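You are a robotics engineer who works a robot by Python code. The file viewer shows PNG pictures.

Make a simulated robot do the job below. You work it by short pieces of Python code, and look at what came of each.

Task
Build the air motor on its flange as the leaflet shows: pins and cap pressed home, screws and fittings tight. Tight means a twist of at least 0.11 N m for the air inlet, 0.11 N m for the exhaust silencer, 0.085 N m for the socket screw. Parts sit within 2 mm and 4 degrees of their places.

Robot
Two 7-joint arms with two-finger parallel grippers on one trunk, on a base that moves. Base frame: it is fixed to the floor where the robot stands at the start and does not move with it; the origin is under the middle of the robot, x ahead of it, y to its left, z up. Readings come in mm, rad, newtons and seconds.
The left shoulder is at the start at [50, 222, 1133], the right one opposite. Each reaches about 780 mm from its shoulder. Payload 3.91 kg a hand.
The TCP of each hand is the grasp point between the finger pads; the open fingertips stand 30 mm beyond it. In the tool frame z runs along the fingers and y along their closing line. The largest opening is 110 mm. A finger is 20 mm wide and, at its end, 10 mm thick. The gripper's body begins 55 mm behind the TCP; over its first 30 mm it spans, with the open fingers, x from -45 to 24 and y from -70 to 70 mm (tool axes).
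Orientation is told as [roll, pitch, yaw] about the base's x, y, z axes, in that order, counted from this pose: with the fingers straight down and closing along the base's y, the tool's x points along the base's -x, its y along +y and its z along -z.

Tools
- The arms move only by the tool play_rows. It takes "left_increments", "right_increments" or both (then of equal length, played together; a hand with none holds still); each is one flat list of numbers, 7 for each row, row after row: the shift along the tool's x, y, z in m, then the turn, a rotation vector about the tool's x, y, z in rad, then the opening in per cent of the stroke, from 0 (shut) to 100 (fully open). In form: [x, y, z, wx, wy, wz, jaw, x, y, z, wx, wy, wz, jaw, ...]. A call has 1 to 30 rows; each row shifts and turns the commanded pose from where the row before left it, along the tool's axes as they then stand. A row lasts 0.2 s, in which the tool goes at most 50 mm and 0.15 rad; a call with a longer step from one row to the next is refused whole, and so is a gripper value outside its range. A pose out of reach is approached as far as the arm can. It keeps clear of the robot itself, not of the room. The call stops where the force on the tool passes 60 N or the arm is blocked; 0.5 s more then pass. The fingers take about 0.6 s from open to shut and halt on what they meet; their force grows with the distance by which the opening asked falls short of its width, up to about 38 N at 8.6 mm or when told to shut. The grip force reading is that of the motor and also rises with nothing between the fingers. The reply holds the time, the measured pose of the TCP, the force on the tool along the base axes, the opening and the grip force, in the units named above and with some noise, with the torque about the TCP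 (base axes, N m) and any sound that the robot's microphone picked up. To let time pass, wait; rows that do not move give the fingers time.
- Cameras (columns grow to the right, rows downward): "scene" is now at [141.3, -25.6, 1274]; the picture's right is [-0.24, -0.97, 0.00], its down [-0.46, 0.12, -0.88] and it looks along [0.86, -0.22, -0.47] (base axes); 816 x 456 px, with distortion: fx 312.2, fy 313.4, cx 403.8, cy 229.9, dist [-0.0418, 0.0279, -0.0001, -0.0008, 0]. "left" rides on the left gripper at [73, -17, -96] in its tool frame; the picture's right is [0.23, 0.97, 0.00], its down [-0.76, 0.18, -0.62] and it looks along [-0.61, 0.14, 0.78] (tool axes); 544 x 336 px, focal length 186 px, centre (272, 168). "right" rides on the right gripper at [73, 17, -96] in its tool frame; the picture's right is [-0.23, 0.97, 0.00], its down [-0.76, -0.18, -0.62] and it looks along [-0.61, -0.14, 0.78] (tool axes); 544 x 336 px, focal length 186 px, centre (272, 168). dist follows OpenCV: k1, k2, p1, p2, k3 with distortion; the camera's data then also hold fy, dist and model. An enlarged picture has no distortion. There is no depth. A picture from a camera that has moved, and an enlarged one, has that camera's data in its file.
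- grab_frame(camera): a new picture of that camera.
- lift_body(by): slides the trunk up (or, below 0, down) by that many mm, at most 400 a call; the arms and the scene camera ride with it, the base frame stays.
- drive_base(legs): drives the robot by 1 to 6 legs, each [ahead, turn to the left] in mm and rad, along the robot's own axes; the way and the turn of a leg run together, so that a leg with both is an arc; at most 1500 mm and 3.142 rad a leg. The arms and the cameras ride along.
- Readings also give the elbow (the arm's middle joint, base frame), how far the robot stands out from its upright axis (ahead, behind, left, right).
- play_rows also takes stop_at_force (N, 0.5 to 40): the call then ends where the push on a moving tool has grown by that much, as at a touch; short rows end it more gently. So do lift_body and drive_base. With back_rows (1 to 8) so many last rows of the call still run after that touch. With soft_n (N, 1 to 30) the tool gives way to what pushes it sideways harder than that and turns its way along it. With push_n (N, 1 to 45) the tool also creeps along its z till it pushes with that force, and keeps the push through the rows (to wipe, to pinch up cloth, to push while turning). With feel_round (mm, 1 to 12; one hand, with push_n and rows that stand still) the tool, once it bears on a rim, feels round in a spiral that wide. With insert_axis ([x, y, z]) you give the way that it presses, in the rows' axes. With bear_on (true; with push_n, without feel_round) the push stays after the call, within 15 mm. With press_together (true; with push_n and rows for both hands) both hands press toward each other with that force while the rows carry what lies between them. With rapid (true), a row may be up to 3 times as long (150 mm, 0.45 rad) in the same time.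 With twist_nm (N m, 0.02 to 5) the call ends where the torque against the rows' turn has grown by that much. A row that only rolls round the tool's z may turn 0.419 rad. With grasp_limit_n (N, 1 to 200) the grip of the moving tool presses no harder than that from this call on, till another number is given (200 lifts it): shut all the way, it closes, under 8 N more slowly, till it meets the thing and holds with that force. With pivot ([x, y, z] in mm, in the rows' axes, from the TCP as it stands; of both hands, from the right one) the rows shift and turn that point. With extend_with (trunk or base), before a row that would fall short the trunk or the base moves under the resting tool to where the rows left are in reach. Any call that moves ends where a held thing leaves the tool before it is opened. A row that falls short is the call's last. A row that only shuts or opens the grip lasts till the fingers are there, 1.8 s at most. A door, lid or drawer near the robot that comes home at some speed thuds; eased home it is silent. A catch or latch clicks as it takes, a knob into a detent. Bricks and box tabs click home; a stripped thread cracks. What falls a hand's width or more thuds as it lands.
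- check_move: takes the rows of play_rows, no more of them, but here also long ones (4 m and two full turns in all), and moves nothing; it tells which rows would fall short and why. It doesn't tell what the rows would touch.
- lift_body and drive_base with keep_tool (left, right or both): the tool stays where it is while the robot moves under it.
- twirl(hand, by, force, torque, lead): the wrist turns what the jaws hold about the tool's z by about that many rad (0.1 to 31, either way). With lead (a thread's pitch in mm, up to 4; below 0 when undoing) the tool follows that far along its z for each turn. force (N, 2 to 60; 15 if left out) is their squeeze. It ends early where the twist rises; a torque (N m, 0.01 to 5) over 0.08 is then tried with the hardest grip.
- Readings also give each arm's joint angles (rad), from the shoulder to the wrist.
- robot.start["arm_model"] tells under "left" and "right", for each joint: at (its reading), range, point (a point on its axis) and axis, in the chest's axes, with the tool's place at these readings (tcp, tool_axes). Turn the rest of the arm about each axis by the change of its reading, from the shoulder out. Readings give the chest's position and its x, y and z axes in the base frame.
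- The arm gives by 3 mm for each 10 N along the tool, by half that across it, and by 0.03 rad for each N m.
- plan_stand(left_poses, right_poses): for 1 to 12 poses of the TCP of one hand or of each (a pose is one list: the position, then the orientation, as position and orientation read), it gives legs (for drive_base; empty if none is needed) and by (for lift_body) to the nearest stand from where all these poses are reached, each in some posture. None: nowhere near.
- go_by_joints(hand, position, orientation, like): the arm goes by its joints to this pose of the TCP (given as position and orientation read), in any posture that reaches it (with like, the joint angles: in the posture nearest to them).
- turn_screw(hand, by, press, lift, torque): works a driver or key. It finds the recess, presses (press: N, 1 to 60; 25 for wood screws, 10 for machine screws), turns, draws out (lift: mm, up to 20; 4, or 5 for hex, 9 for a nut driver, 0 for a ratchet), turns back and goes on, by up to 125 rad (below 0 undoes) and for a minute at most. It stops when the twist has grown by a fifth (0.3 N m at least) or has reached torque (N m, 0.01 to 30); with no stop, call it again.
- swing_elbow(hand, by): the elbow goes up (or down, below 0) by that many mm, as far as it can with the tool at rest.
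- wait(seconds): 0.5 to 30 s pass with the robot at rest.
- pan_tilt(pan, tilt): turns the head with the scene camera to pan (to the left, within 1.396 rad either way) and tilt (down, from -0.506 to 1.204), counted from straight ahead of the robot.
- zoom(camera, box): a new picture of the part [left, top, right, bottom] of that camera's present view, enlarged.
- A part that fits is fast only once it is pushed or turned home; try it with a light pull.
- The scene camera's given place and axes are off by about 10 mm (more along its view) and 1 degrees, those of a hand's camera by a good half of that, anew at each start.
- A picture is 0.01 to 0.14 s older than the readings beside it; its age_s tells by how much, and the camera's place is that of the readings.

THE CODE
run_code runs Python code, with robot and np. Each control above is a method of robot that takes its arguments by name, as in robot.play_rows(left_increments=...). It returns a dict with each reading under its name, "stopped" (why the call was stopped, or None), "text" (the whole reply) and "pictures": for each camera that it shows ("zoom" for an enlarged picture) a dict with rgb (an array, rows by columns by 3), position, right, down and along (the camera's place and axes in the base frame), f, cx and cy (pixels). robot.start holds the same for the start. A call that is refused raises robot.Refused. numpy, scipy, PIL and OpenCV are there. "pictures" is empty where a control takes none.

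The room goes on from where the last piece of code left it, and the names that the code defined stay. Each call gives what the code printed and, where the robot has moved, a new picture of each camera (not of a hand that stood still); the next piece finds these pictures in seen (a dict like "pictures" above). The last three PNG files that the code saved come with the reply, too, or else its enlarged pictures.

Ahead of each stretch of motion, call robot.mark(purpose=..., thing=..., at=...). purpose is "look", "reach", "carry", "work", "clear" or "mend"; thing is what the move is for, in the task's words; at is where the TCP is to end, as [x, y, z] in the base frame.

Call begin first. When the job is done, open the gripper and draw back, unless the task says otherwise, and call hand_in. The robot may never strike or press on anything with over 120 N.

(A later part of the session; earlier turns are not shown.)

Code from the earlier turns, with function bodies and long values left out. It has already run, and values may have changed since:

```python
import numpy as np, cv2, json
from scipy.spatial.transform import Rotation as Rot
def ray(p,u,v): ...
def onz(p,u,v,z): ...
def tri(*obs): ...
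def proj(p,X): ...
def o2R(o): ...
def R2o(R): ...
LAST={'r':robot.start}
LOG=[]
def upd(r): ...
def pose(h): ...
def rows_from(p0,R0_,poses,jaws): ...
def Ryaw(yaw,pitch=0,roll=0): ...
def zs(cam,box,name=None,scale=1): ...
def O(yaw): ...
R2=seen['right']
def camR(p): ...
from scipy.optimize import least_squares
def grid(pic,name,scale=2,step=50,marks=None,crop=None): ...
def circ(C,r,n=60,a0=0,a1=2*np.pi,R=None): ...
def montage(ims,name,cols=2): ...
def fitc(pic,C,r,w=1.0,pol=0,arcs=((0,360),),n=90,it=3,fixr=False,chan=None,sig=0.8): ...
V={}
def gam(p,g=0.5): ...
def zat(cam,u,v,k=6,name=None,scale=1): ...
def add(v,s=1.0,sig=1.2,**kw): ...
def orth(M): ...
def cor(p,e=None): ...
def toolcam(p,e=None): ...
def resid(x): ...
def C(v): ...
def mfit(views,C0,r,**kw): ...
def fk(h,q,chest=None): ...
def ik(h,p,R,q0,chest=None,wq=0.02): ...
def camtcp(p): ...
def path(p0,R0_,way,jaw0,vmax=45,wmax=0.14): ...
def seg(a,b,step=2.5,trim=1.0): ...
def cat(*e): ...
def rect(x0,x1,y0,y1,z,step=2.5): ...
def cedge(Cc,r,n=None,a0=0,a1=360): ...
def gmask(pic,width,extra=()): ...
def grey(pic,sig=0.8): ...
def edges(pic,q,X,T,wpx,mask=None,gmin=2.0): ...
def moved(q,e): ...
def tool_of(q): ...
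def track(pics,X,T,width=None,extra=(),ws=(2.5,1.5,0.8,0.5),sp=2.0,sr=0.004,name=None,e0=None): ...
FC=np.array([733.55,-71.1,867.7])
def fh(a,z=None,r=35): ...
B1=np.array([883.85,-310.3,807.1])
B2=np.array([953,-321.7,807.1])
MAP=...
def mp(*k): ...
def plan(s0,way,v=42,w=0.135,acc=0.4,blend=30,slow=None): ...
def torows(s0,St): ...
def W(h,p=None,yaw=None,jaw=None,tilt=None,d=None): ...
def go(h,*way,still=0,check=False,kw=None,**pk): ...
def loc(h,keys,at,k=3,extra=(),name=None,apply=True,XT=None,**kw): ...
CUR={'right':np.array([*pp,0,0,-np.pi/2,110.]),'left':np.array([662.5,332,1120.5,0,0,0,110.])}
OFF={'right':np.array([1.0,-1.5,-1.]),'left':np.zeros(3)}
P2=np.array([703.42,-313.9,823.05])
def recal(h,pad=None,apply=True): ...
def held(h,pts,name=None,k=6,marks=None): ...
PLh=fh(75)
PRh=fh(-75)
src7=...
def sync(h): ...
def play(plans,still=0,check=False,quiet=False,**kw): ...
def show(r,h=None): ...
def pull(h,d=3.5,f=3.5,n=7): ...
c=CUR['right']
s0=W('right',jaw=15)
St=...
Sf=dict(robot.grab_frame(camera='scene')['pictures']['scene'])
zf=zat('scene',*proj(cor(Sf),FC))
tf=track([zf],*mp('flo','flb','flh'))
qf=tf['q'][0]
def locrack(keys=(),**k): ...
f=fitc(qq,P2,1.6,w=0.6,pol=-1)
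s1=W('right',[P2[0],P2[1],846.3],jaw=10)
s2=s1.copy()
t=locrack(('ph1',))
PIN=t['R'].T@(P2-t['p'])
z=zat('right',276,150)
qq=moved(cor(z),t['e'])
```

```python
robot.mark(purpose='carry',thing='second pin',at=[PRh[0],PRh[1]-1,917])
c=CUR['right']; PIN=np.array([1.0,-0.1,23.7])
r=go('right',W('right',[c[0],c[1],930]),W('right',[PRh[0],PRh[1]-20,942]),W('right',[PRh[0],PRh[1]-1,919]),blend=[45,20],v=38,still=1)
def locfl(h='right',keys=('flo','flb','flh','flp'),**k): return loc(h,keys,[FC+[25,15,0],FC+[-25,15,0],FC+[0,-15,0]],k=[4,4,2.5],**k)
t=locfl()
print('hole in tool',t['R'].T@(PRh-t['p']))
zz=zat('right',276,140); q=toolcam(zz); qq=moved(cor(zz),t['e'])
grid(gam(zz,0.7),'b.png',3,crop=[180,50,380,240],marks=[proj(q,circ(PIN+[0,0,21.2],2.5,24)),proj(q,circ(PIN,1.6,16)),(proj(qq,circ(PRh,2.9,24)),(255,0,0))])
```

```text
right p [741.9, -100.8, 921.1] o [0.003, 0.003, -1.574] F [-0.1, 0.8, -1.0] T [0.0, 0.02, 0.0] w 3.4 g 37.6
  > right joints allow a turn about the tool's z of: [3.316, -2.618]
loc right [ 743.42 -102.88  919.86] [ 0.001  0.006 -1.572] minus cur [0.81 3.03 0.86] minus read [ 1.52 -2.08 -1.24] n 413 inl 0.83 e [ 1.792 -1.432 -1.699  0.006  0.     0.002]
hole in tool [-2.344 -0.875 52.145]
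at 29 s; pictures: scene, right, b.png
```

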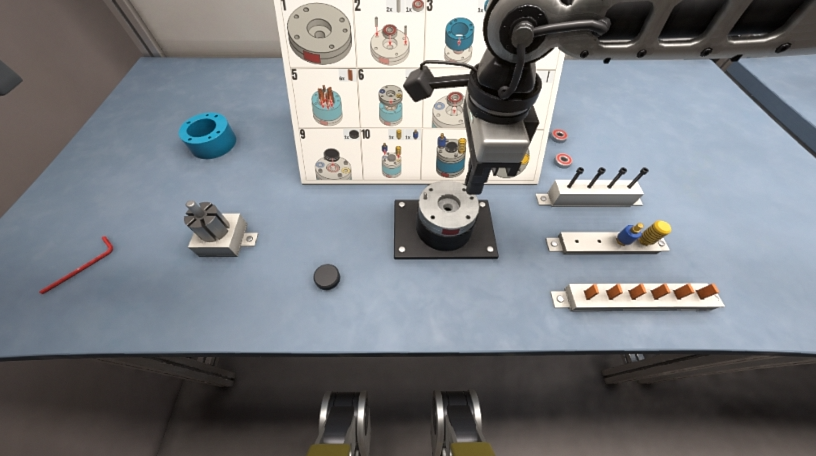

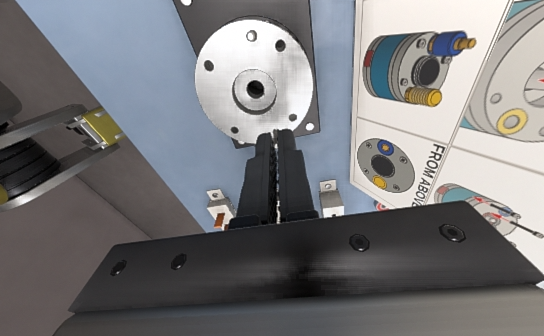

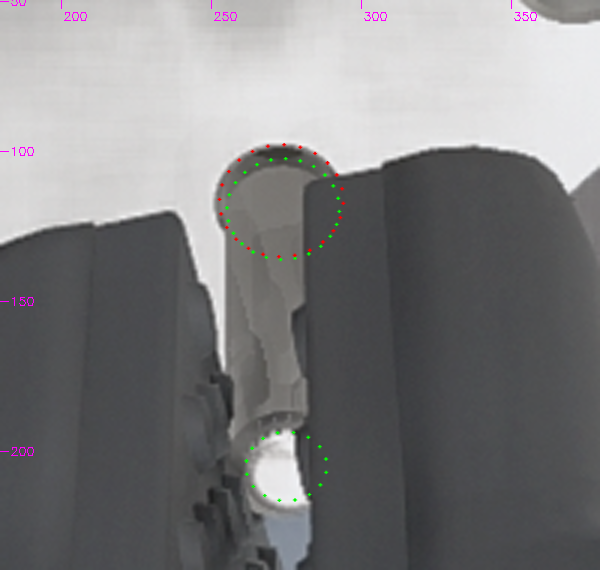

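```python
def over(h,part,target,gap,n=2,yaw=None,still=0):
    s=W(h,[0,0,0],yaw=yaw); R=o2R(s[3:6]); s[:3]=np.array(target)+[0,0,gap]-R@np.array(part,float)
    return play({h:np.linspace(CUR[h],s,n+1)[1:]},still=still,quiet=True)
tip=np.array([0.75,-0.1,45.7])
over('right',tip,PRh,2.5)
t=locfl(); err=t['R'].T@(PRh-t['p'])-tip; print('err',err)
if np.hypot(*err[:2])<0.9:
    robot.mark(purpose='work',thing='second pin',at=[PRh[0],PRh[1]-1,902])
    r=play({'right':np.array([CUR['right']]*4)},push_n=22,feel_round=2)
zz=zat('right',276,140)
grid(gam(zz,0.7),'b.png',3,crop=[180,50,380,240])
```

```text
loc right [ 742.53 -106.79  916.16] [ 0.002  0.007 -1.572] minus cur [-0.17 -1.13  0.26] minus read [ 1.63 -1.49 -1.34] n 387 inl 0.89 e [ 1.784 -1.179 -0.398  0.007  0.001  0.003]
err [0.78  0.102 2.768]
right p [742.2, -104.7, 900.8] o [-0.003, -0.003, -1.572] F [-1.9, 0.3, 3.5] T [0.05, 0.08, 0.01] w 3.4 g 38.5
  > right joints allow a turn about the tool's z of: [3.142, -2.618]
  > the right tool went since the first touch: [0.2, 0.3, -9.8]
  > heard: snap
  > stopped in row 4 (right hand): it sank and bears again, or is held from two sides; the commanded pose is now the measured one
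at 34 s; pictures: scene, right, b.png
```

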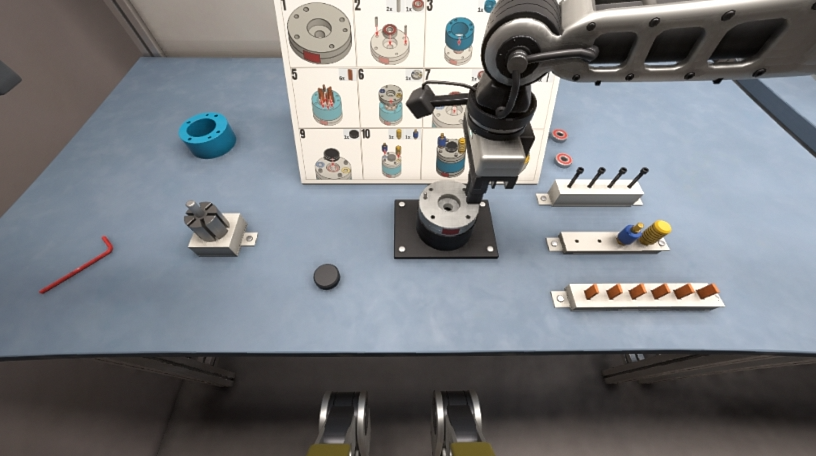

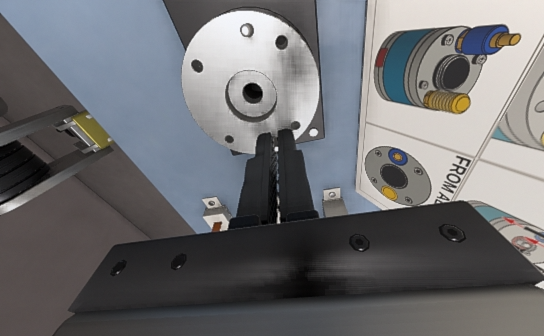

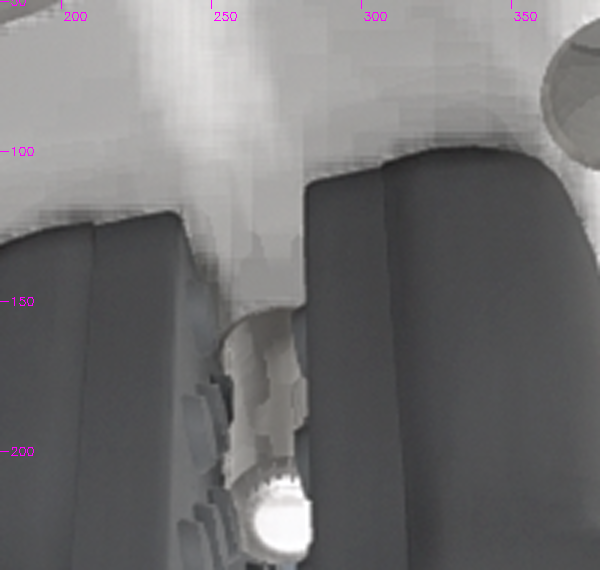

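```python
r=pull('right',d=4,f=6,n=6)
robot.mark(purpose='reach',thing='first bearing',at=[B1[0],B1[1],831.5])
c=CUR['right']; s0=W('right',jaw=15); Y=-1.5*np.pi
St=np.concatenate([[s0],plan(s0,[W('right',[c[0],c[1],945],jaw=18),W('right',[800,-335,965],yaw=Y+0.35,jaw=46),W('right',[B1[0],B1[1]-8,935],yaw=Y,jaw=46),W('right',[B1[0],B1[1]-3,870],yaw=Y,jaw=46)],blend=[25,60,40],v=40,w=0.145)])
print(len(St)); play({'right':St},check=True)
```

```text
right p [742.3, -104.5, 901.2] o [-0.006, -0.004, -1.575] F [-0.1, -0.7, 0.0] T [-0.02, 0.04, 0.0] w 3.4 g 38.0
  > right joints allow a turn about the tool's z of: [3.142, -2.618]
  > stopped in row 7 (right hand): the force on the tool changed by as much as was asked; the commanded pose now lies on the row's line, as far along as the tool got
28
28 rows: every row is in reach
at 36 s; pictures: scene
```

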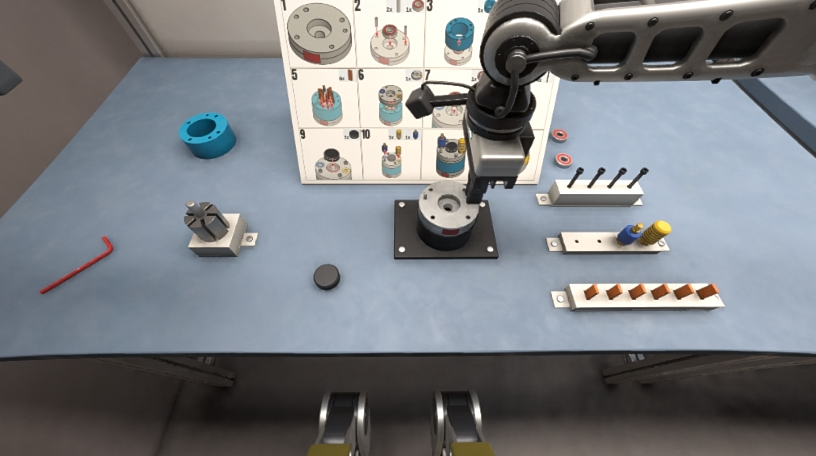

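```python
src8=r'''
def handpts(h,jaw):
    w=jaw/2; sy=17 if h=='right' else -17
    def bx(x0,x1,y0,y1,z0,z1,n=5): return np.array([[x,y,z] for x in np.linspace(x0,x1,n) for y in np.linspace(y0,y1,n) for z in np.linspace(z0,z1,n)])
    B=[bx(-45,24,-60,60,-100,-55,7),bx(62,100,sy-20,sy+20,-125,-82,3)]
    for s in (-1,1): B+=[bx(-10,10,s*w,s*(w+10),8,30,3),bx(-12,12,s*w,s*(w+16),-55,8,4)]
    B+=[circ([0,0,z],r,12) for z,r in ((-115,40),(-140,40),(-170,50),(-190,55),(-220,50))]
    return np.concatenate(B)
def dbox(X,lo,hi): return np.linalg.norm(np.maximum(0,np.maximum(np.array(lo)-X,X-np.array(hi))),axis=1).min()
def dleaf(X):
    u=np.array([0.523,0,0.852]); n=np.array([-0.852,0,0.523]); D=X-[828,0,797]
    return dbox(np.stack([D@u,X[:,1],D@n],1),[0,-251,-6],[312,174,0])
OBST={'screws':([788,-389,797],[800,-275,874]),'fit':([690,-399,797],[716,-337,856]),'rotor':([690,256,797],[737,303,893]),'vanes':([605,-420,797],[621,-262,842])}
def clear(h,St,extra={}):
    out={}
    for s in St:
        X=handpts(h,s[6])@o2R(s[3:6]).T+s[:3]
        for k,d in [('leaf',dleaf(X))]+[(k,dbox(X,*b)) for k,b in {**OBST,**extra}.items()]: out[k]=min(out.get(k,1e9),d)
    print('clearance',{k:round(float(v)) for k,v in out.items() if v<60})
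'''
open('h8.py','w').write(src8); exec(src8)
clear('right',St); clear('right',[W('right',[B1[0],B1[1],831.5],yaw=Y,jaw=46)])
r=play({'right':St})
t=loc('right',('scrrack','B1','B2'),[B1,B2,[794,-330,833]],k=[5,5,2.5],name='a.png'); print(t['R'].T@(B1-t['p']))
```

```text
clearance {'leaf': 17, 'screws': 45}
clearance {'leaf': 14, 'screws': 27}
right p [884.1, -310.0, 869.7] o [0.0, -0.002, 1.577] F [0.2, 0.7, 0.6] T [0.02, 0.04, 0.0] w 45.4 g 0.0
  > right joints allow a turn about the tool's z of: [1.047, -4.887]
loc right [ 885.14 -312.87  867.82] [-0.003 -0.002  1.577] minus cur [ 1.29  0.43 -2.18] minus read [ 1.04 -2.87 -1.88] n 156 inl 0.98 e [ 1.298 -2.961 -0.073 -0.001 -0.004  0.001]
[-2.455  1.474 60.718]
at 42 s; pictures: scene, right, a.png
```

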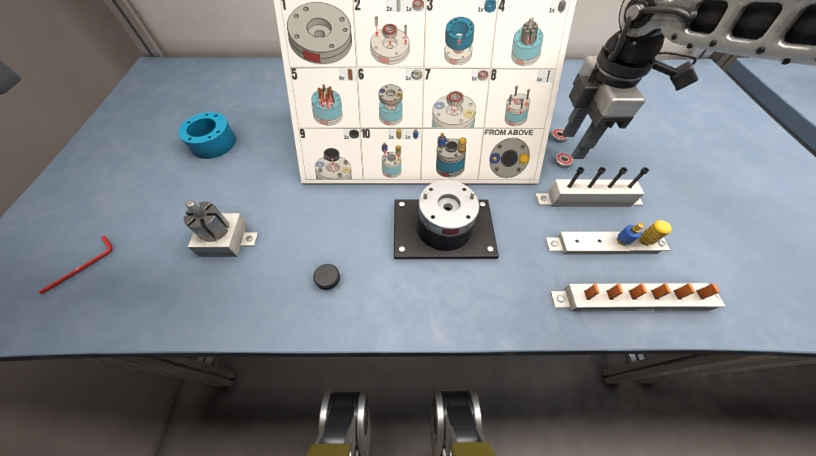

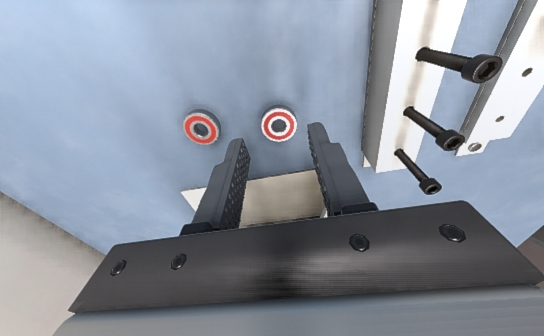

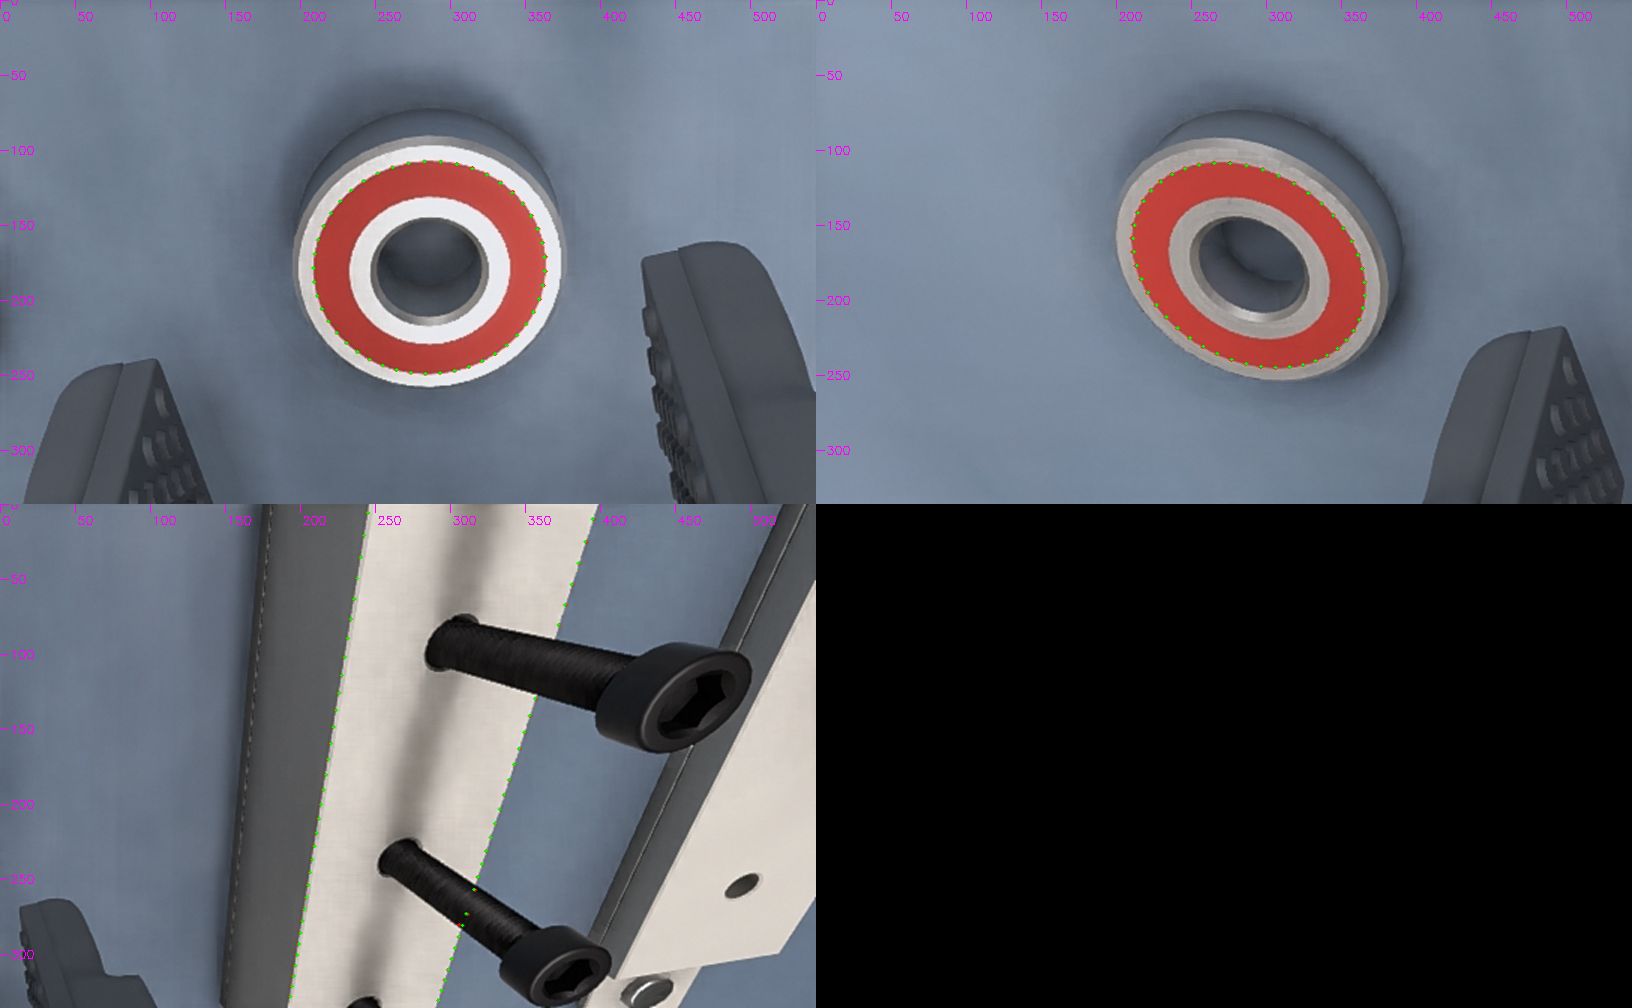

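```python
r=go('right',W('right',[B1[0],B1[1],832],jaw=40),v=20)
t=loc('right',('scrrack','B1','B2'),[B1,B2,[794,-330,833]],k=[5,5,2.5]); print(t['R'].T@(B1-t['p']))
s1=W('right',[B1[0],B1[1],831.7],jaw=34); s2=s1.copy(); s2[6]=0
r=play({'right':np.array([s1,s2,s2])})
def inhand(h,XT,guess,k=4,at=None,name=None,width=None,ws=(2.0,1.2,0.7,0.5),sr=0.02):
    """pose of a held part in the tool frame. XT: its edges in a frame with z up; guess: its origin in the tool frame"""
    Rf=np.diag([1.,-1,-1]); X=XT[0]@Rf.T+guess; T=XT[1]@Rf.T
    full=dict(robot.grab_frame(camera=h)['pictures'][h]); full['cam']=h
    pic=zat(h,*proj(toolcam(full),guess if at is None else at),k=k); q=toolcam(pic); m=gmask(pic,LAST['r'][h+'_width'] if width is None else width)
    sc=pic['f']/np.linalg.norm(q['position']-guess); e=np.zeros(6); g=np.array(guess,float)
    def tr(e,X): return (X-g)@Rot.from_rotvec(e[3:]).as_matrix().T+g+e[:3]
    for w in ws:
        i,uv,n=edges(pic,q,tr(e,X),T@Rot.from_rotvec(e[3:]).as_matrix().T,max(2,w*sc),m)
        f=lambda e: np.concatenate([np.sum((proj(q,tr(e,X[i]))-uv)*n,1)/sc/0.1,e[:3]/1.0,3*e[3:]/sr])
        so=least_squares(f,e,loss='cauchy',f_scale=max(1,2*w),x_scale=[1,1,1,.02,.02,.02]); e=so.x
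    print('inhand',(g+e[:3]).round(2),'rot deg',np.degrees(e[3:]).round(2),'n',len(i),'inl',round(float((np.abs(so.fun[:-6])<2).mean()),2))
    if name: grid(gam(pic,0.7),name,1.5,marks=[(uv,(255,0,0)),proj(q,tr(e,X[i]))])
    return g+e[:3],e[3:]
BE=cat(cedge([0,0,0],13.5,60),cedge([0,0,0],9.3,40))
bp,br=inhand('right',BE,np.array([0,0,24.6]),k=5,name='a.png')
```

```text
right p [881.3, -309.5, 834.9] o [0.0, -0.002, 1.577] F [0.0, -0.1, 0.2] T [-0.03, 0.0, 0.03] w 40.2 g 0.1
  > right joints allow a turn about the tool's z of: [1.047, -4.887]
loc right [ 883.21 -311.12  835.47] [-0.004 -0.044  1.58 ] minus cur [-0.64 -0.82  3.47] minus read [ 1.91 -1.62  0.57] n 95 inl 0.51 e [ 1.835 -5.333 -2.797  0.039 -0.003  0.004]
[ 0.43  -0.532 28.384]
right p [881.6, -308.4, 833.3] o [-0.002, -0.002, 1.577] F [-1.0, 0.3, 4.5] T [-0.04, -0.02, -0.02] w 30.7 g 38.3
  > right joints allow a turn about the tool's z of: [1.047, -4.887]
inhand [-1.73 -0.03 24.19] rot deg [ 0.03  0.15 -0.  ] n 95 inl 1.0
at 44 s; pictures: scene, right, a.png
```

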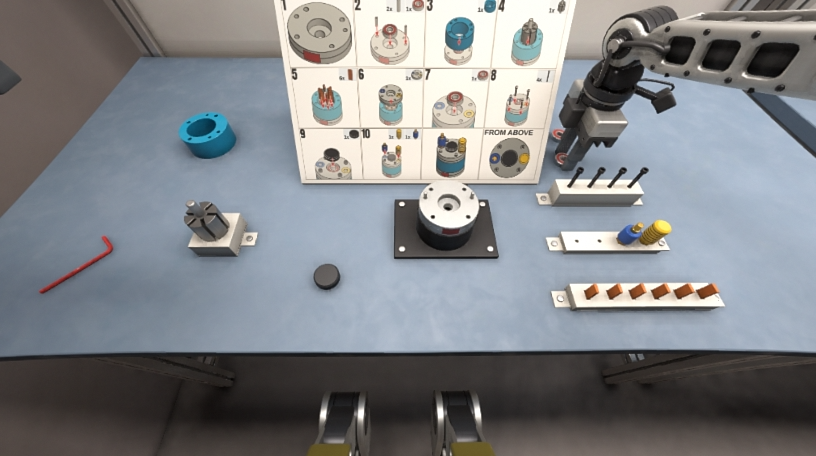

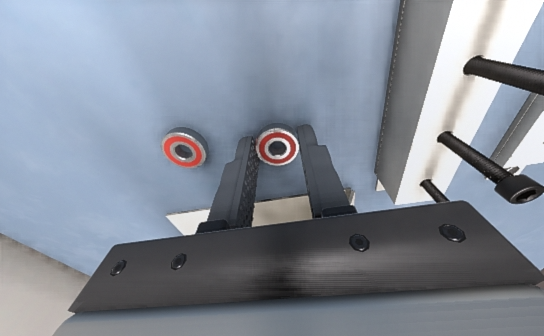

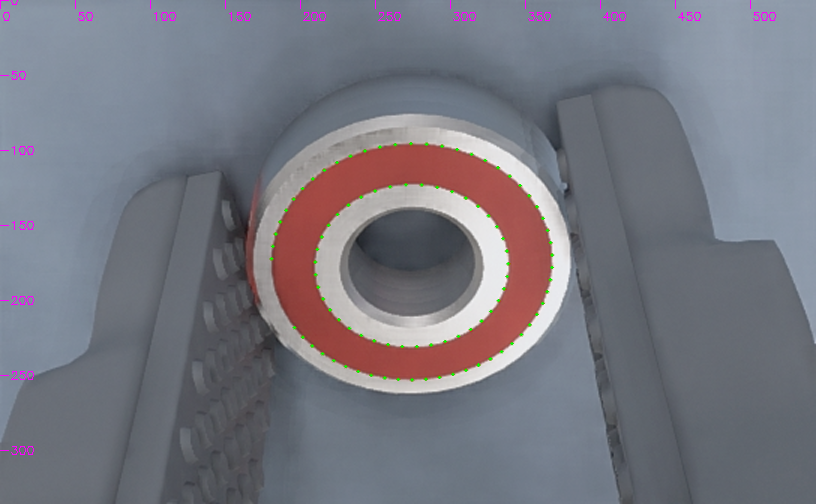

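```python
src9=r'''
def track(pics,X,T,width=None,extra=(),ws=(2.0,1.2,0.7,0.45),sp=2.0,sr=0.003,name=None,starts=None,prior=None):
    base=[cor(p) for p in pics]; prior=np.zeros(6) if prior is None else prior
    masks=[gmask(p,width,extra) if (width is not None and p['cam']!='scene') else None for p in pics]
    best=None
    for e in (starts or [prior]):
        e=np.array(e,float)
        for w in ws:
            M=[]
            for p,q,m in zip(pics,base,masks):
                q1=moved(q,e); dep=(X-q1['position'])@q1['along']; uv=proj(q1,X); H,W_=p['rgb'].shape[:2]
                vis=(dep>20)&(uv[:,0]>0)&(uv[:,0]<W_)&(uv[:,1]>0)&(uv[:,1]<H)
                if vis.sum()<3: continue
                sc=p['f']/np.median(dep[vis]); m_=(p,q,sc)+edges(p,q1,X,T,max(2,w*sc),m)
                if len(m_[3]): M.append(m_)
            f=lambda e: np.concatenate([np.sum((np.atleast_2d(proj(moved(q,e),X[i]))-uv)*n,1)/sc for p,q,sc,i,uv,n in M])
            h=np.array([.01]*3+[1e-4]*3); Pw=np.diag(1/np.array([sp]*3+[sr]*3)**2)
            for it in range(5):
                r0=f(e); J=np.stack([(f(e+np.eye(6)[k]*h[k])-r0)/h[k] for k in range(6)],1)
                wt=1/(1+(r0/max(0.1,w*0.3))**2)/0.35**2
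                e=e-np.linalg.solve(J.T@(J*wt[:,None])+Pw,J.T@(wt*r0)+Pw@(e-prior))
        res=f(e); sc_=np.sum(np.exp(-(res/0.15)**2))
        if best is None or sc_>best[0]: best=(sc_,e,res,M)
    _,e,res,M=best
    if name: montage([grid(p,None,1,marks=[(uv,(255,0,0)),np.atleast_2d(proj(moved(q,e),X[i]))]) for p,q,sc,i,uv,n in M],name,cols=3 if pics[0]['cam']!='scene' else 2)
    return dict(e=e,q=[moved(q,e) for q in base],n=len(res),inl=float((np.abs(res)<0.2).mean()),med=float(np.median(np.abs(res))))
def frame(cam):
    full=dict(robot.grab_frame(camera=cam)['pictures'][cam]); full['cam']=cam; return full
def loc(h,keys,at,k=3,extra=(),name=None,apply=True,XT=None,**kw):
    q=cor(frame(h))
    pics=[zat(h,*proj(q,a),k=(k[i] if isinstance(k,(list,tuple)) else k)) for i,a in enumerate(at)]
    q=cor(pics[0]); tc=toolcam(q); p,R=pose(h)
    e1=np.concatenate([p+OFF[h]+R@tc['position']-q['position'],Rot.from_matrix(R@camR(tc)@camR(q).T).as_rotvec()])
    pr=np.concatenate([0.65*e1[:3]+0.35*OFF[h],0.5*e1[3:]])
    st=[pr]+[pr+np.concatenate([d,[0,0,0]]) for d in ([1.5,0,0],[-1.5,0,0],[0,1.5,0],[0,-1.5,0])]
    t=track(pics,*(XT or mp(*keys)),width=LAST['r'][h+'_width'],extra=extra,name=name,starts=st,prior=pr,**kw); t['pics']=pics
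    t['p'],t['R']=tool_of(t['q'][0]); t['o']=R2o(t['R']); t['cur']=CUR[h].copy(); t['read']=pics[0]['read']; t['h']=h; LOG.append(t)
    print('loc',h,t['p'].round(2),t['o'].round(4),'-cur',(t['p']-CUR[h][:3]).round(1),'-read',(t['p']-p).round(1),'n',t['n'],'inl',round(t['inl'],2))
    if apply: CUR[h][:3]=t['p']
    return t
def sloc(at=None,keys=('flo','flb','flh'),XT=None,k=6,name=None):
    q=cor(frame('scene')); z=zat('scene',*proj(q,FC if at is None else at),k=k)
    t=track([z],*(XT or mp(*keys)),sr=0.001,sp=1.5,name=name); print('scene',t['e'][:3].round(2),'n',t['n'],'inl',round(t['inl'],2)); return t['q'][0]
'''
open('h9.py','w').write(src9); exec(src9)
OFF['right']=np.array([1.0,-1.6,-1.0])
CUR['right'][:3]=B1-o2R(CUR['right'][3:6])@bp
Y2=np.radians(-240); c=CUR['right']
bot=bp+[0,0,10]; tg=FC+[0,0,8]-Ryaw(Y2)@bot
robot.mark(purpose='carry',thing='first bearing',at=(tg-[0,0,12]).tolist())
St=plan(c,[W('right',[c[0]-3,c[1]-4,945]),W('right',[800,-290,955]),W('right',[tg[0],tg[1]-20,945],yaw=Y2),W('right',tg,yaw=Y2)],blend=[40,50,25],v=38)
clear('right',St); play({'right':St},check=True)
r=play({'right':St},still=1)
bp,br=inhand('right',BE,bp,k=5); bot=bp+[0,0,10]
held=[circ(bp,16.5,16).tolist()+circ(bp+[0,0,10],16.5,16).tolist()]; held=[np.array(held[0])]
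t=locfl(extra=held,name='a.png'); print('err',t['R'].T@(FC-t['p'])-bot)
```

```text
clearance {'leaf': 16, 'screws': 31}
14 rows: every row is in reach
right p [731.3, -72.1, 906.8] o [0.002, -0.001, 2.097] F [0.1, 0.4, -0.6] T [0.05, -0.01, -0.02] w 30.7 g 38.8
  > right joints allow a turn about the tool's z of: [0.524, -5.411]
inhand [-1.73 -0.03 24.16] rot deg [-0.02  0.18  0.  ] n 95 inl 1.0
loc right [731.79 -72.6  905.41] [ 0.002 -0.006  2.098] -cur [-2.6  0.  -4.5] -read [ 0.5 -0.5 -1.4] n 314 inl 0.72
err [ 1.535 -2.326  3.542]
at 47 s; pictures: scene, right, a.png
```

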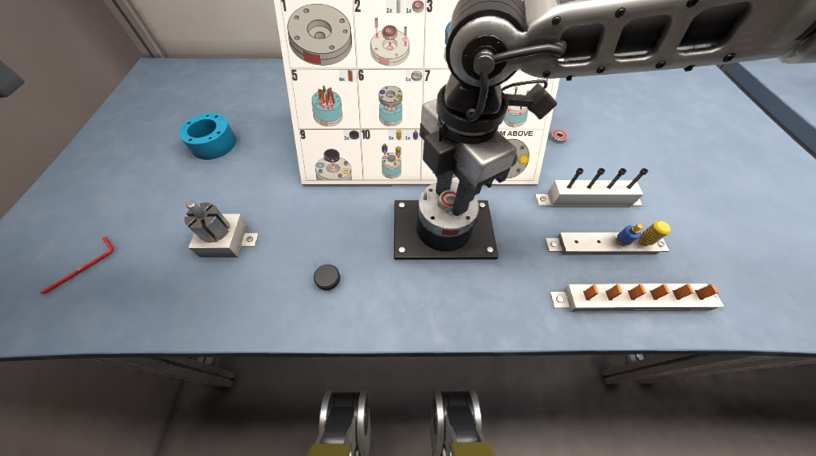

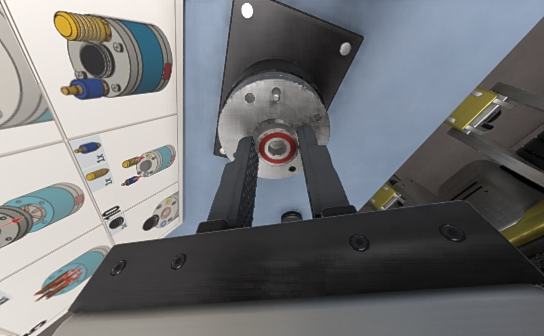

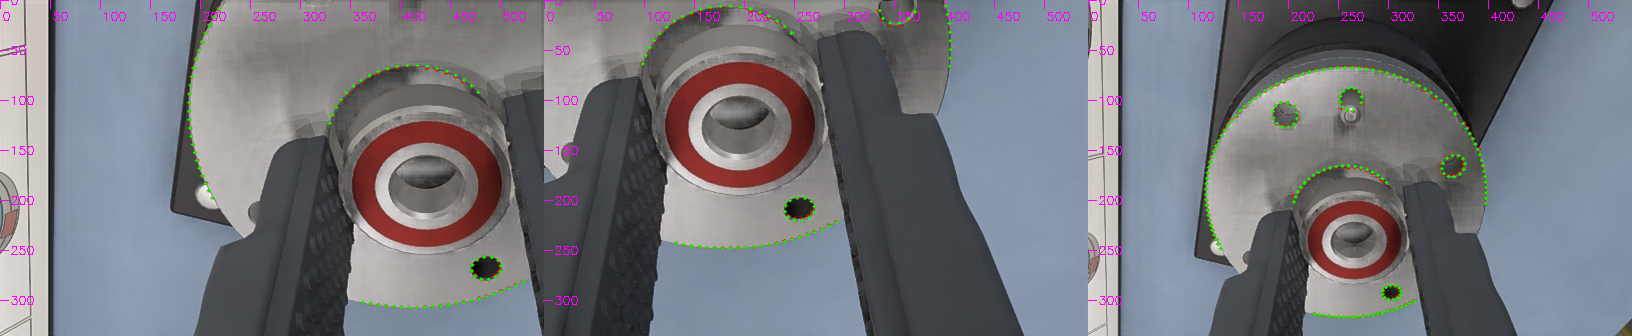

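```python
def locfl(h='right',keys=('flo','flb','flh'),**k): return loc(h,keys,[FC,FC],k=[2.4,4],**k)
over('right',bot,FC,2.0)
t=locfl(extra=held); err=t['R'].T@(FC-t['p'])-bot; print('err',err)
if np.hypot(*err[:2])<0.9:
    robot.mark(purpose='work',thing='first bearing',at=[FC[0],FC[1],898])
    r=play({'right':np.array([CUR['right']]*4)},push_n=12,feel_round=2)
    t=locfl(extra=held); print('flange in tool',t['R'].T@(FC-t['p']))
bp2,br=inhand('right',BE,bp,k=5,name='a.png')
```

```text
loc right [734.33 -71.51 904.25] [ 0.002 -0.004  2.097] -cur [-0.1  1.1  0.4] -read [ 1.8 -1.5 -1.7] n 270 inl 0.71
err [1.133 0.424 2.386]
inhand [-1.73 -0.03 24.16] rot deg [-0.02  0.2   0.  ] n 95 inl 1.0
at 48 s; pictures: scene, a.png
```

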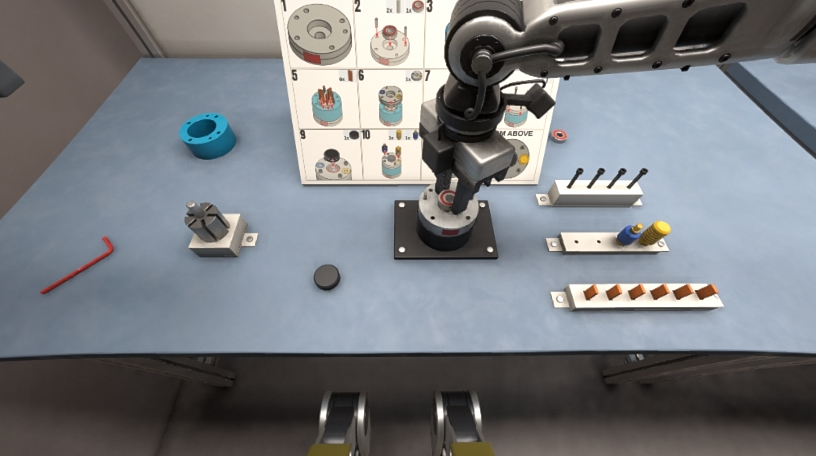

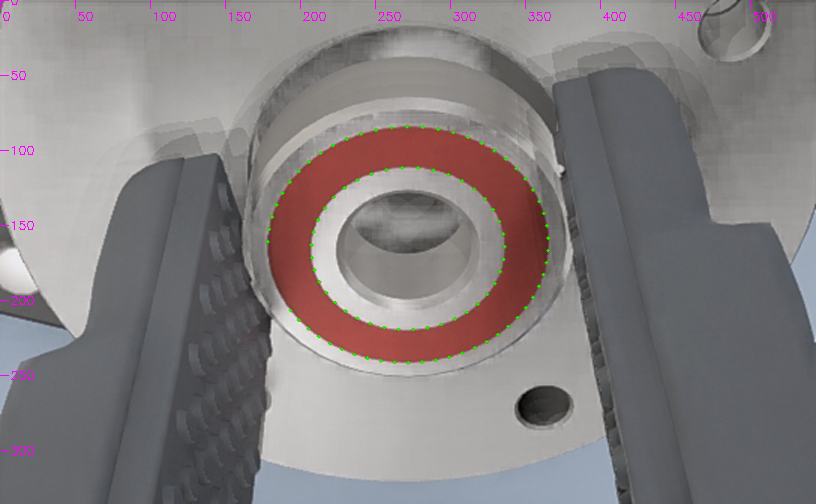

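```python
over('right',bot,FC,1.5,n=1)
t=locfl(extra=held); err=t['R'].T@(FC-t['p'])-bot; print('err',err)
robot.mark(purpose='work',thing='first bearing',at=[FC[0],FC[1],898])
r=play({'right':np.array([CUR['right']]*4)},push_n=12,feel_round=2)
t=locfl(extra=held); print('flange in tool',t['R'].T@(FC-t['p']))
bp2,br=inhand('right',BE,bp,k=5,name='a.png')
```

```text
loc right [735.46 -72.77 903.9 ] [ 0.002 -0.003  2.098] -cur [ 1.1 -0.2  0.5] -read [ 0.1 -1.6 -1.7] n 249 inl 0.74
err [-0.553  0.757  2.046]
right p [732.3, -71.3, 901.3] o [-0.006, 0.001, 2.093] F [2.5, 4.7, 7.4] T [0.08, 0.11, -0.12] w 30.7 g 37.7
  > right joints allow a turn about the tool's z of: [0.524, -5.411]
  > the right tool went since the first touch: [-1.5, 0.8, -2.8]
loc right [733.83 -72.12 897.98] [-0.006  0.     2.093] -cur [ 0.5  0.8 -2.3] -read [ 1.5 -0.8 -3.3] n 219 inl 0.79
flange in tool [-1.027 -0.088 30.285]
inhand [-2.02 -0.03 23.98] rot deg [ 0.05  4.29 -0.  ] n 95 inl 1.0
at 66 s; pictures: scene, right, a.png
```

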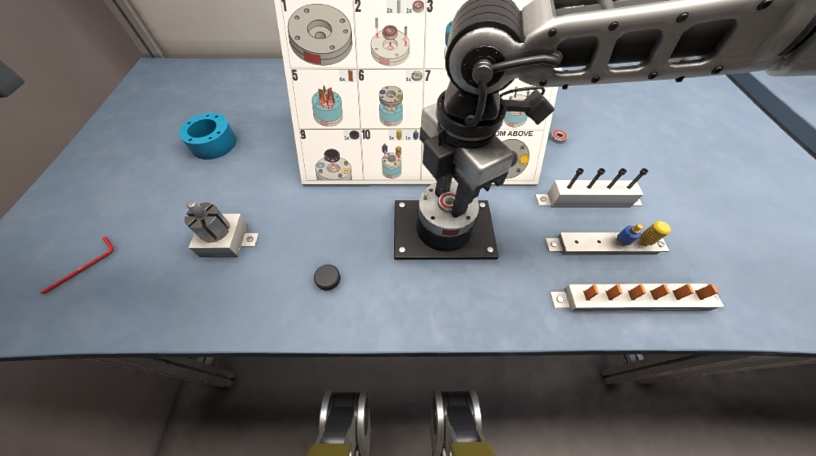

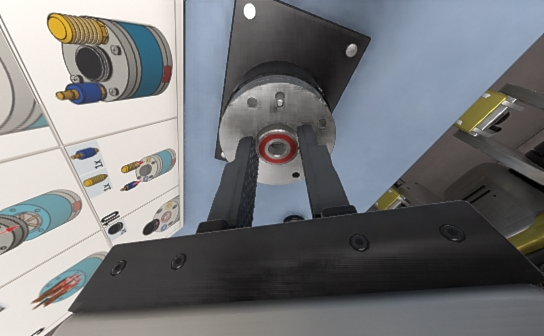

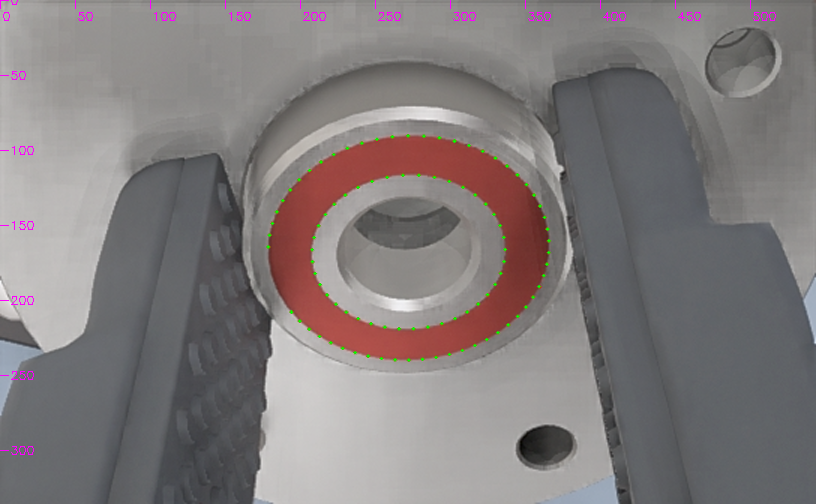

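```python
sync('right'); c=CUR['right'].copy()
s0=W('right',jaw=38); s1=W('right',[c[0],c[1],c[2]+8],jaw=38); s2=W('right',[FC[0],FC[1],913],jaw=38)
robot.mark(purpose='clear',thing='first bearing',at=s2[:3].tolist())
r=play({'right':np.array([s0,s0,s1,s2])})
t=locfl(); ft=t['R'].T@(FC-t['p']); print('flange in tool',ft)
for dz in (0,-3,-6): bp2,br=inhand('right',BE,ft+[0,0,dz],k=5,name='a.png' if dz==0 else None)
```

```text
right p [731.1, -71.3, 908.9] o [0.007, 0.006, 2.098] F [-0.4, 0.1, -0.8] T [0.02, 0.01, 0.03] w 37.4 g 0.0
  > right joints allow a turn about the tool's z of: [0.524, -5.411]
loc right [731.85 -73.51 907.14] [0.008 0.004 2.097] -cur [-1.7 -2.4 -5.9] -read [ 0.8 -2.2 -1.8] n 348 inl 0.78
flange in tool [-1.385 -2.989 39.41 ]
inhand [-1.94 -3.22 39.12] rot deg [ 0.   -8.13  0.  ] n 84 inl 0.68
inhand [-1.91 -3.2  39.04] rot deg [-0.04 -8.02 -0.  ] n 88 inl 0.67
inhand [ 0.76 -2.35 31.18] rot deg [-0.15  9.15  0.01] n 54 inl 0.65
at 67 s; pictures: scene, right, a.png
```

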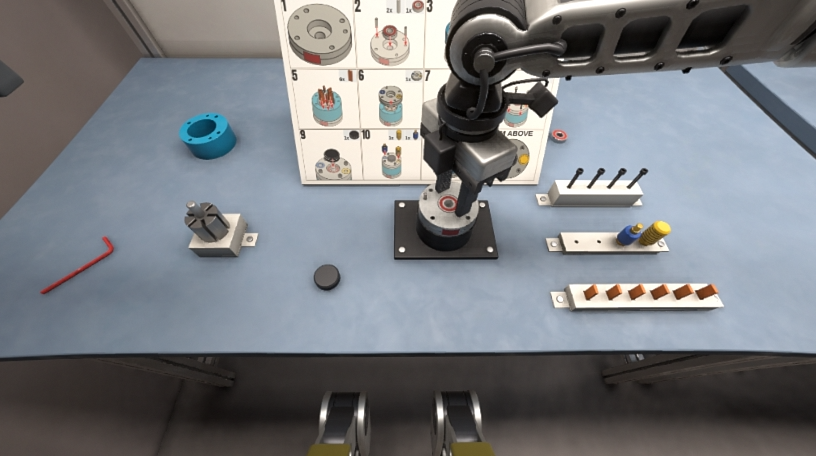

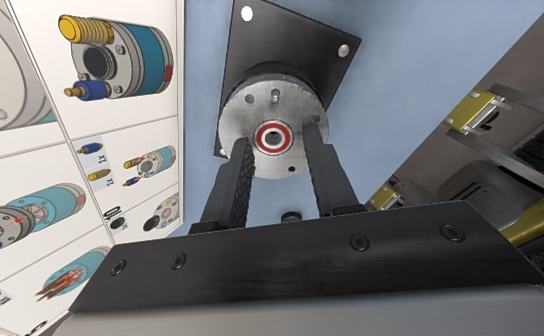

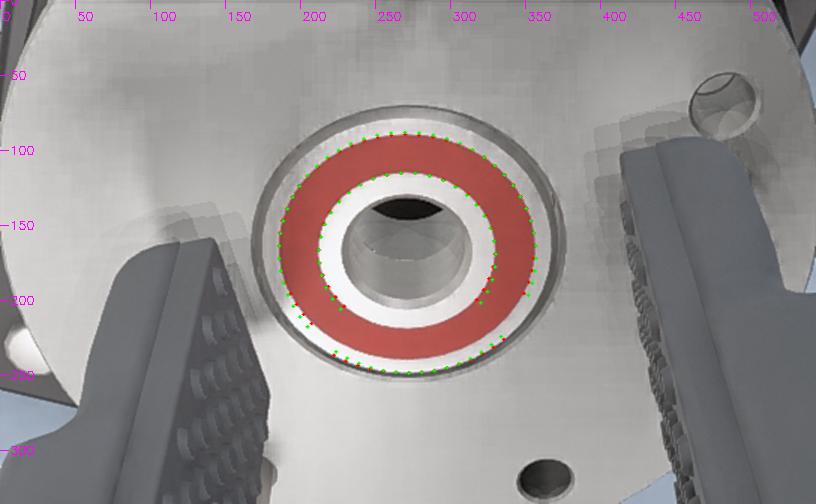

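```python
z=zat('right',*proj(cor(frame('right')),FC),k=5); qq=moved(cor(z),t['e'])
f=fitc(qq,FC,13.5,w=1.5,pol=-1,chan=[1,-.5,-.5]); print('seal on flange plane',f['C']-FC,f['r'],f['res'])
fl=frame('left'); m=gmask(fl,110)
G=np.array([[x,y,805] for x in range(1000,1200,40) for y in range(-240,200,40)],float)
for p_,yw in (([800,340,1120],0.0),([880,350,1100],0.1),([900,350,1050],0.15),([920,360,1000],0.2),([930,367,950],0.4),([880,330,1150],0.0)):
    R=Ryaw(yw); q=toolcam(fl); Xt=(G-p_)@R; uv=proj(q,Xt); cam=np.array(p_)+R@q['position']
    ins=(uv[:,0]>0)&(uv[:,0]<543)&(uv[:,1]>0)&(uv[:,1]<335); ins[ins]=~m[uv[ins,1].astype(int),uv[ins,0].astype(int)]
    occ=np.array([dleaf(np.linspace(cam,g,120))<3 for g in G])
    print(p_,yw,'in view',ins.mean().round(2),'unhidden',(ins&~occ).mean().round(2))
```

```text
seal on flange plane [0.078 0.201 0.   ] 13.397336746690383 0.013551453025594462
[800, 340, 1120] 0.0 in view 0.65 unhidden 0.0
[880, 350, 1100] 0.1 in view 0.67 unhidden 0.2
[900, 350, 1050] 0.15 in view 0.56 unhidden 0.31
[920, 360, 1000] 0.2 in view 0.42 unhidden 0.4
[930, 367, 950] 0.4 in view 0.2 unhidden 0.2
[880, 330, 1150] 0.0 in view 0.8 unhidden 0.07
at 67 s; pictures: 222_zoom.png
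```

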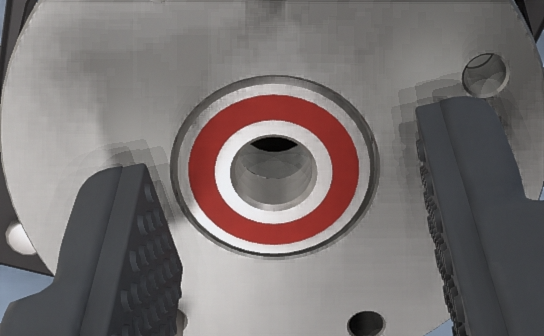

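```python
OFF['left']=np.array([1.0,-1.0,-1.0]); sync('left')
c=CUR['right']
Sr=plan(c,[W('right',[c[0],c[1],960],jaw=30),W('right',[625,-275,950],yaw=-np.pi,jaw=16)],blend=[35],v=38)
Sl=plan(CUR['left'],[W('left',[920,360,1000],yaw=0.22)],v=40)
clear('right',Sr); clear('left',Sl); play({'right':Sr,'left':Sl},check=True)
robot.mark(purpose='reach',thing='cylinder ring',at=[933.5,367.3,850])
r=play({'right':Sr,'left':Sl})
z=zs('left',[0,60,272,228],'a.png',2)
```

```text
clearance {}
clearance {}
12 rows: every row is in reach
right p [625.4, -275.7, 954.7] o [0.006, -0.003, -3.136] F [0.2, 0.8, -1.0] T [-0.02, 0.03, -0.01] w 16.8 g 0.1
  > left joints allow a turn about the tool's z of: [0.175, -5.76]
  > right joints allow a turn about the tool's z of: [1.92, -4.014]
left p [915.9, 360.7, 998.6] o [-0.003, -0.003, 0.22] F [-0.7, -0.5, 0.7] T [-0.01, 0.01, 0.01] w 109.8 g 0.2
  > left joints allow a turn about the tool's z of: [0.175, -5.76]
  > right joints allow a turn about the tool's z of: [1.92, -4.014]
at 70 s; pictures: scene, right, left, a.png
```

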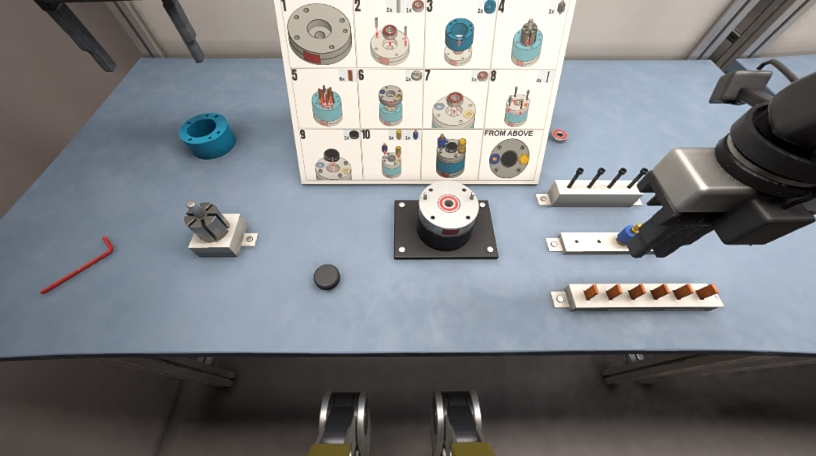

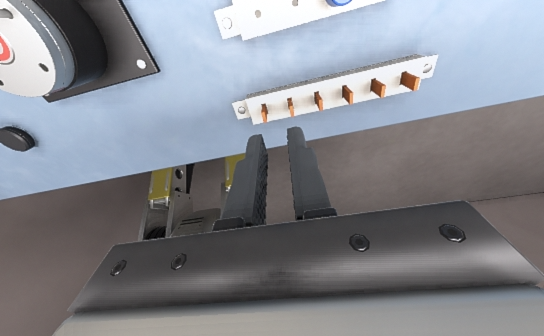

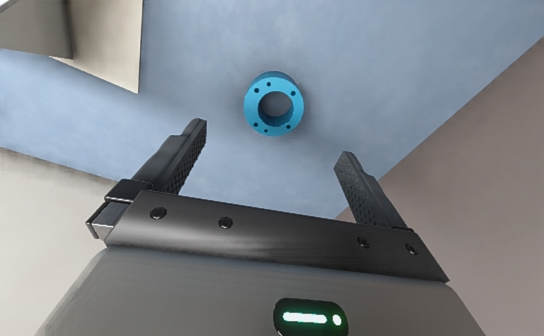

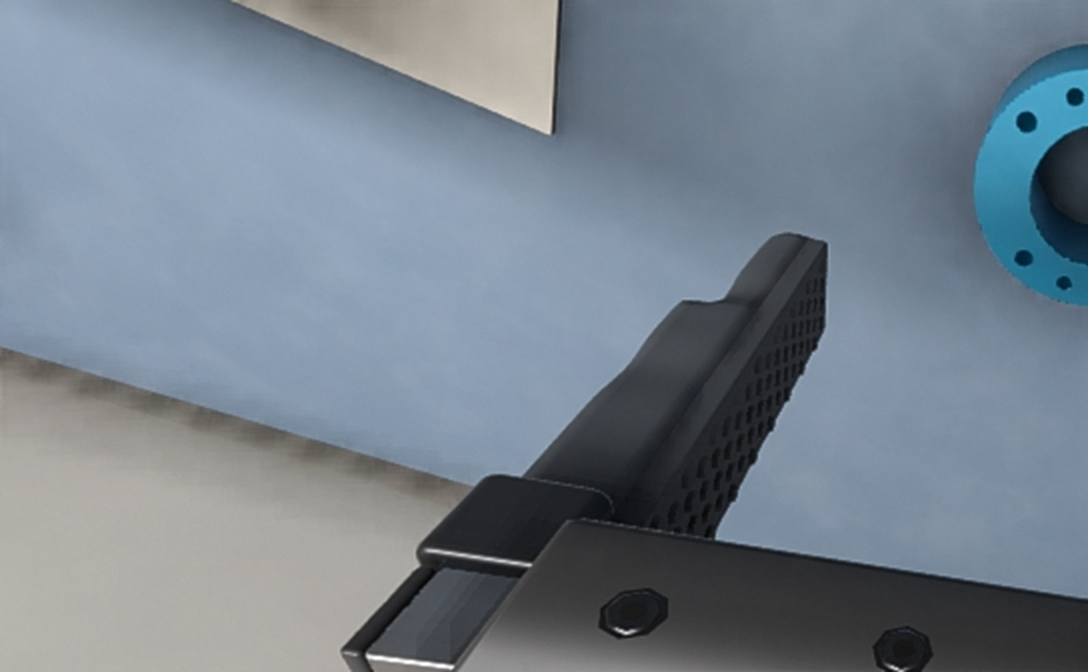

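```python
fl=frame('left'); q=cor(fl)
for uv in ((0,147),(0,122),(0,90),(0,50),(138,93),(50,57),(72,58),(70,0)): print(uv,onz(q,*uv,797).round())
q=cor(V['r2_fl']); R2c=dict(R2); R2c['cam']='right'; q=cor(R2c)
for uv in ((334,194),(346,193),(352,215),(330,218),(270,225)): print('r2',uv,onz(q,*uv,797).round())
z=zs('left',[0,30,110,170],'a.png',1.5)
```

```text
(0, 147) [1246.  -59.  797.]
(0, 122) [1180.  -40.  797.]
(0, 90) [1111.  -21.  797.]
(0, 50) [1042.   -1.  797.]
(138, 93) [1019.  172.  797.]
(50, 57) [1021.   59.  797.]
(72, 58) [1009.   87.  797.]
(70, 0) [937.  94. 797.]
r2 (334, 194) [1029. -247.  797.]
r2 (346, 193) [1032. -212.  797.]
r2 (352, 215) [1146. -191.  797.]
r2 (330, 218) [1148. -263.  797.]
r2 (270, 225) [1144. -473.  797.]
at 70 s; pictures: a.png
```

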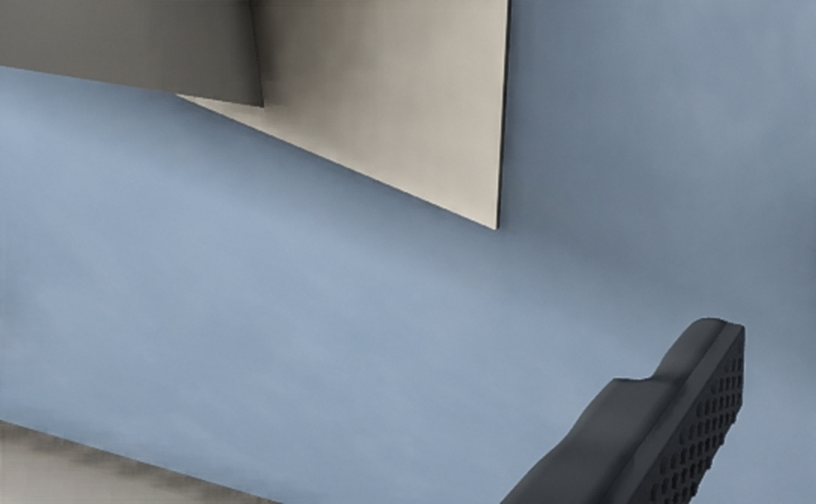

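```python
sync('left')
tg=W('left',[935,345,965],yaw=0.25,tilt=(-0.42,0))
Sl=plan(CUR['left'],[tg],v=30); clear('left',Sl); play({'left':Sl},check=True)
robot.mark(purpose='look',thing='end plate',at=tg[:3].tolist())
r=play({'left':Sl})
z=zs('left',[0,30,240,210],'a.png',1.6)
```

```text
clearance {}
6 rows: every row is in reach
left p [936.5, 346.5, 967.5] o [-0.42, 0.004, 0.247] F [-1.2, -0.1, -0.1] T [0.01, 0.01, -0.02] w 109.8 g 0.0
  > left joints allow a turn about the tool's z of: [0.0, -5.934]
at 72 s; pictures: scene, left, a.png
```

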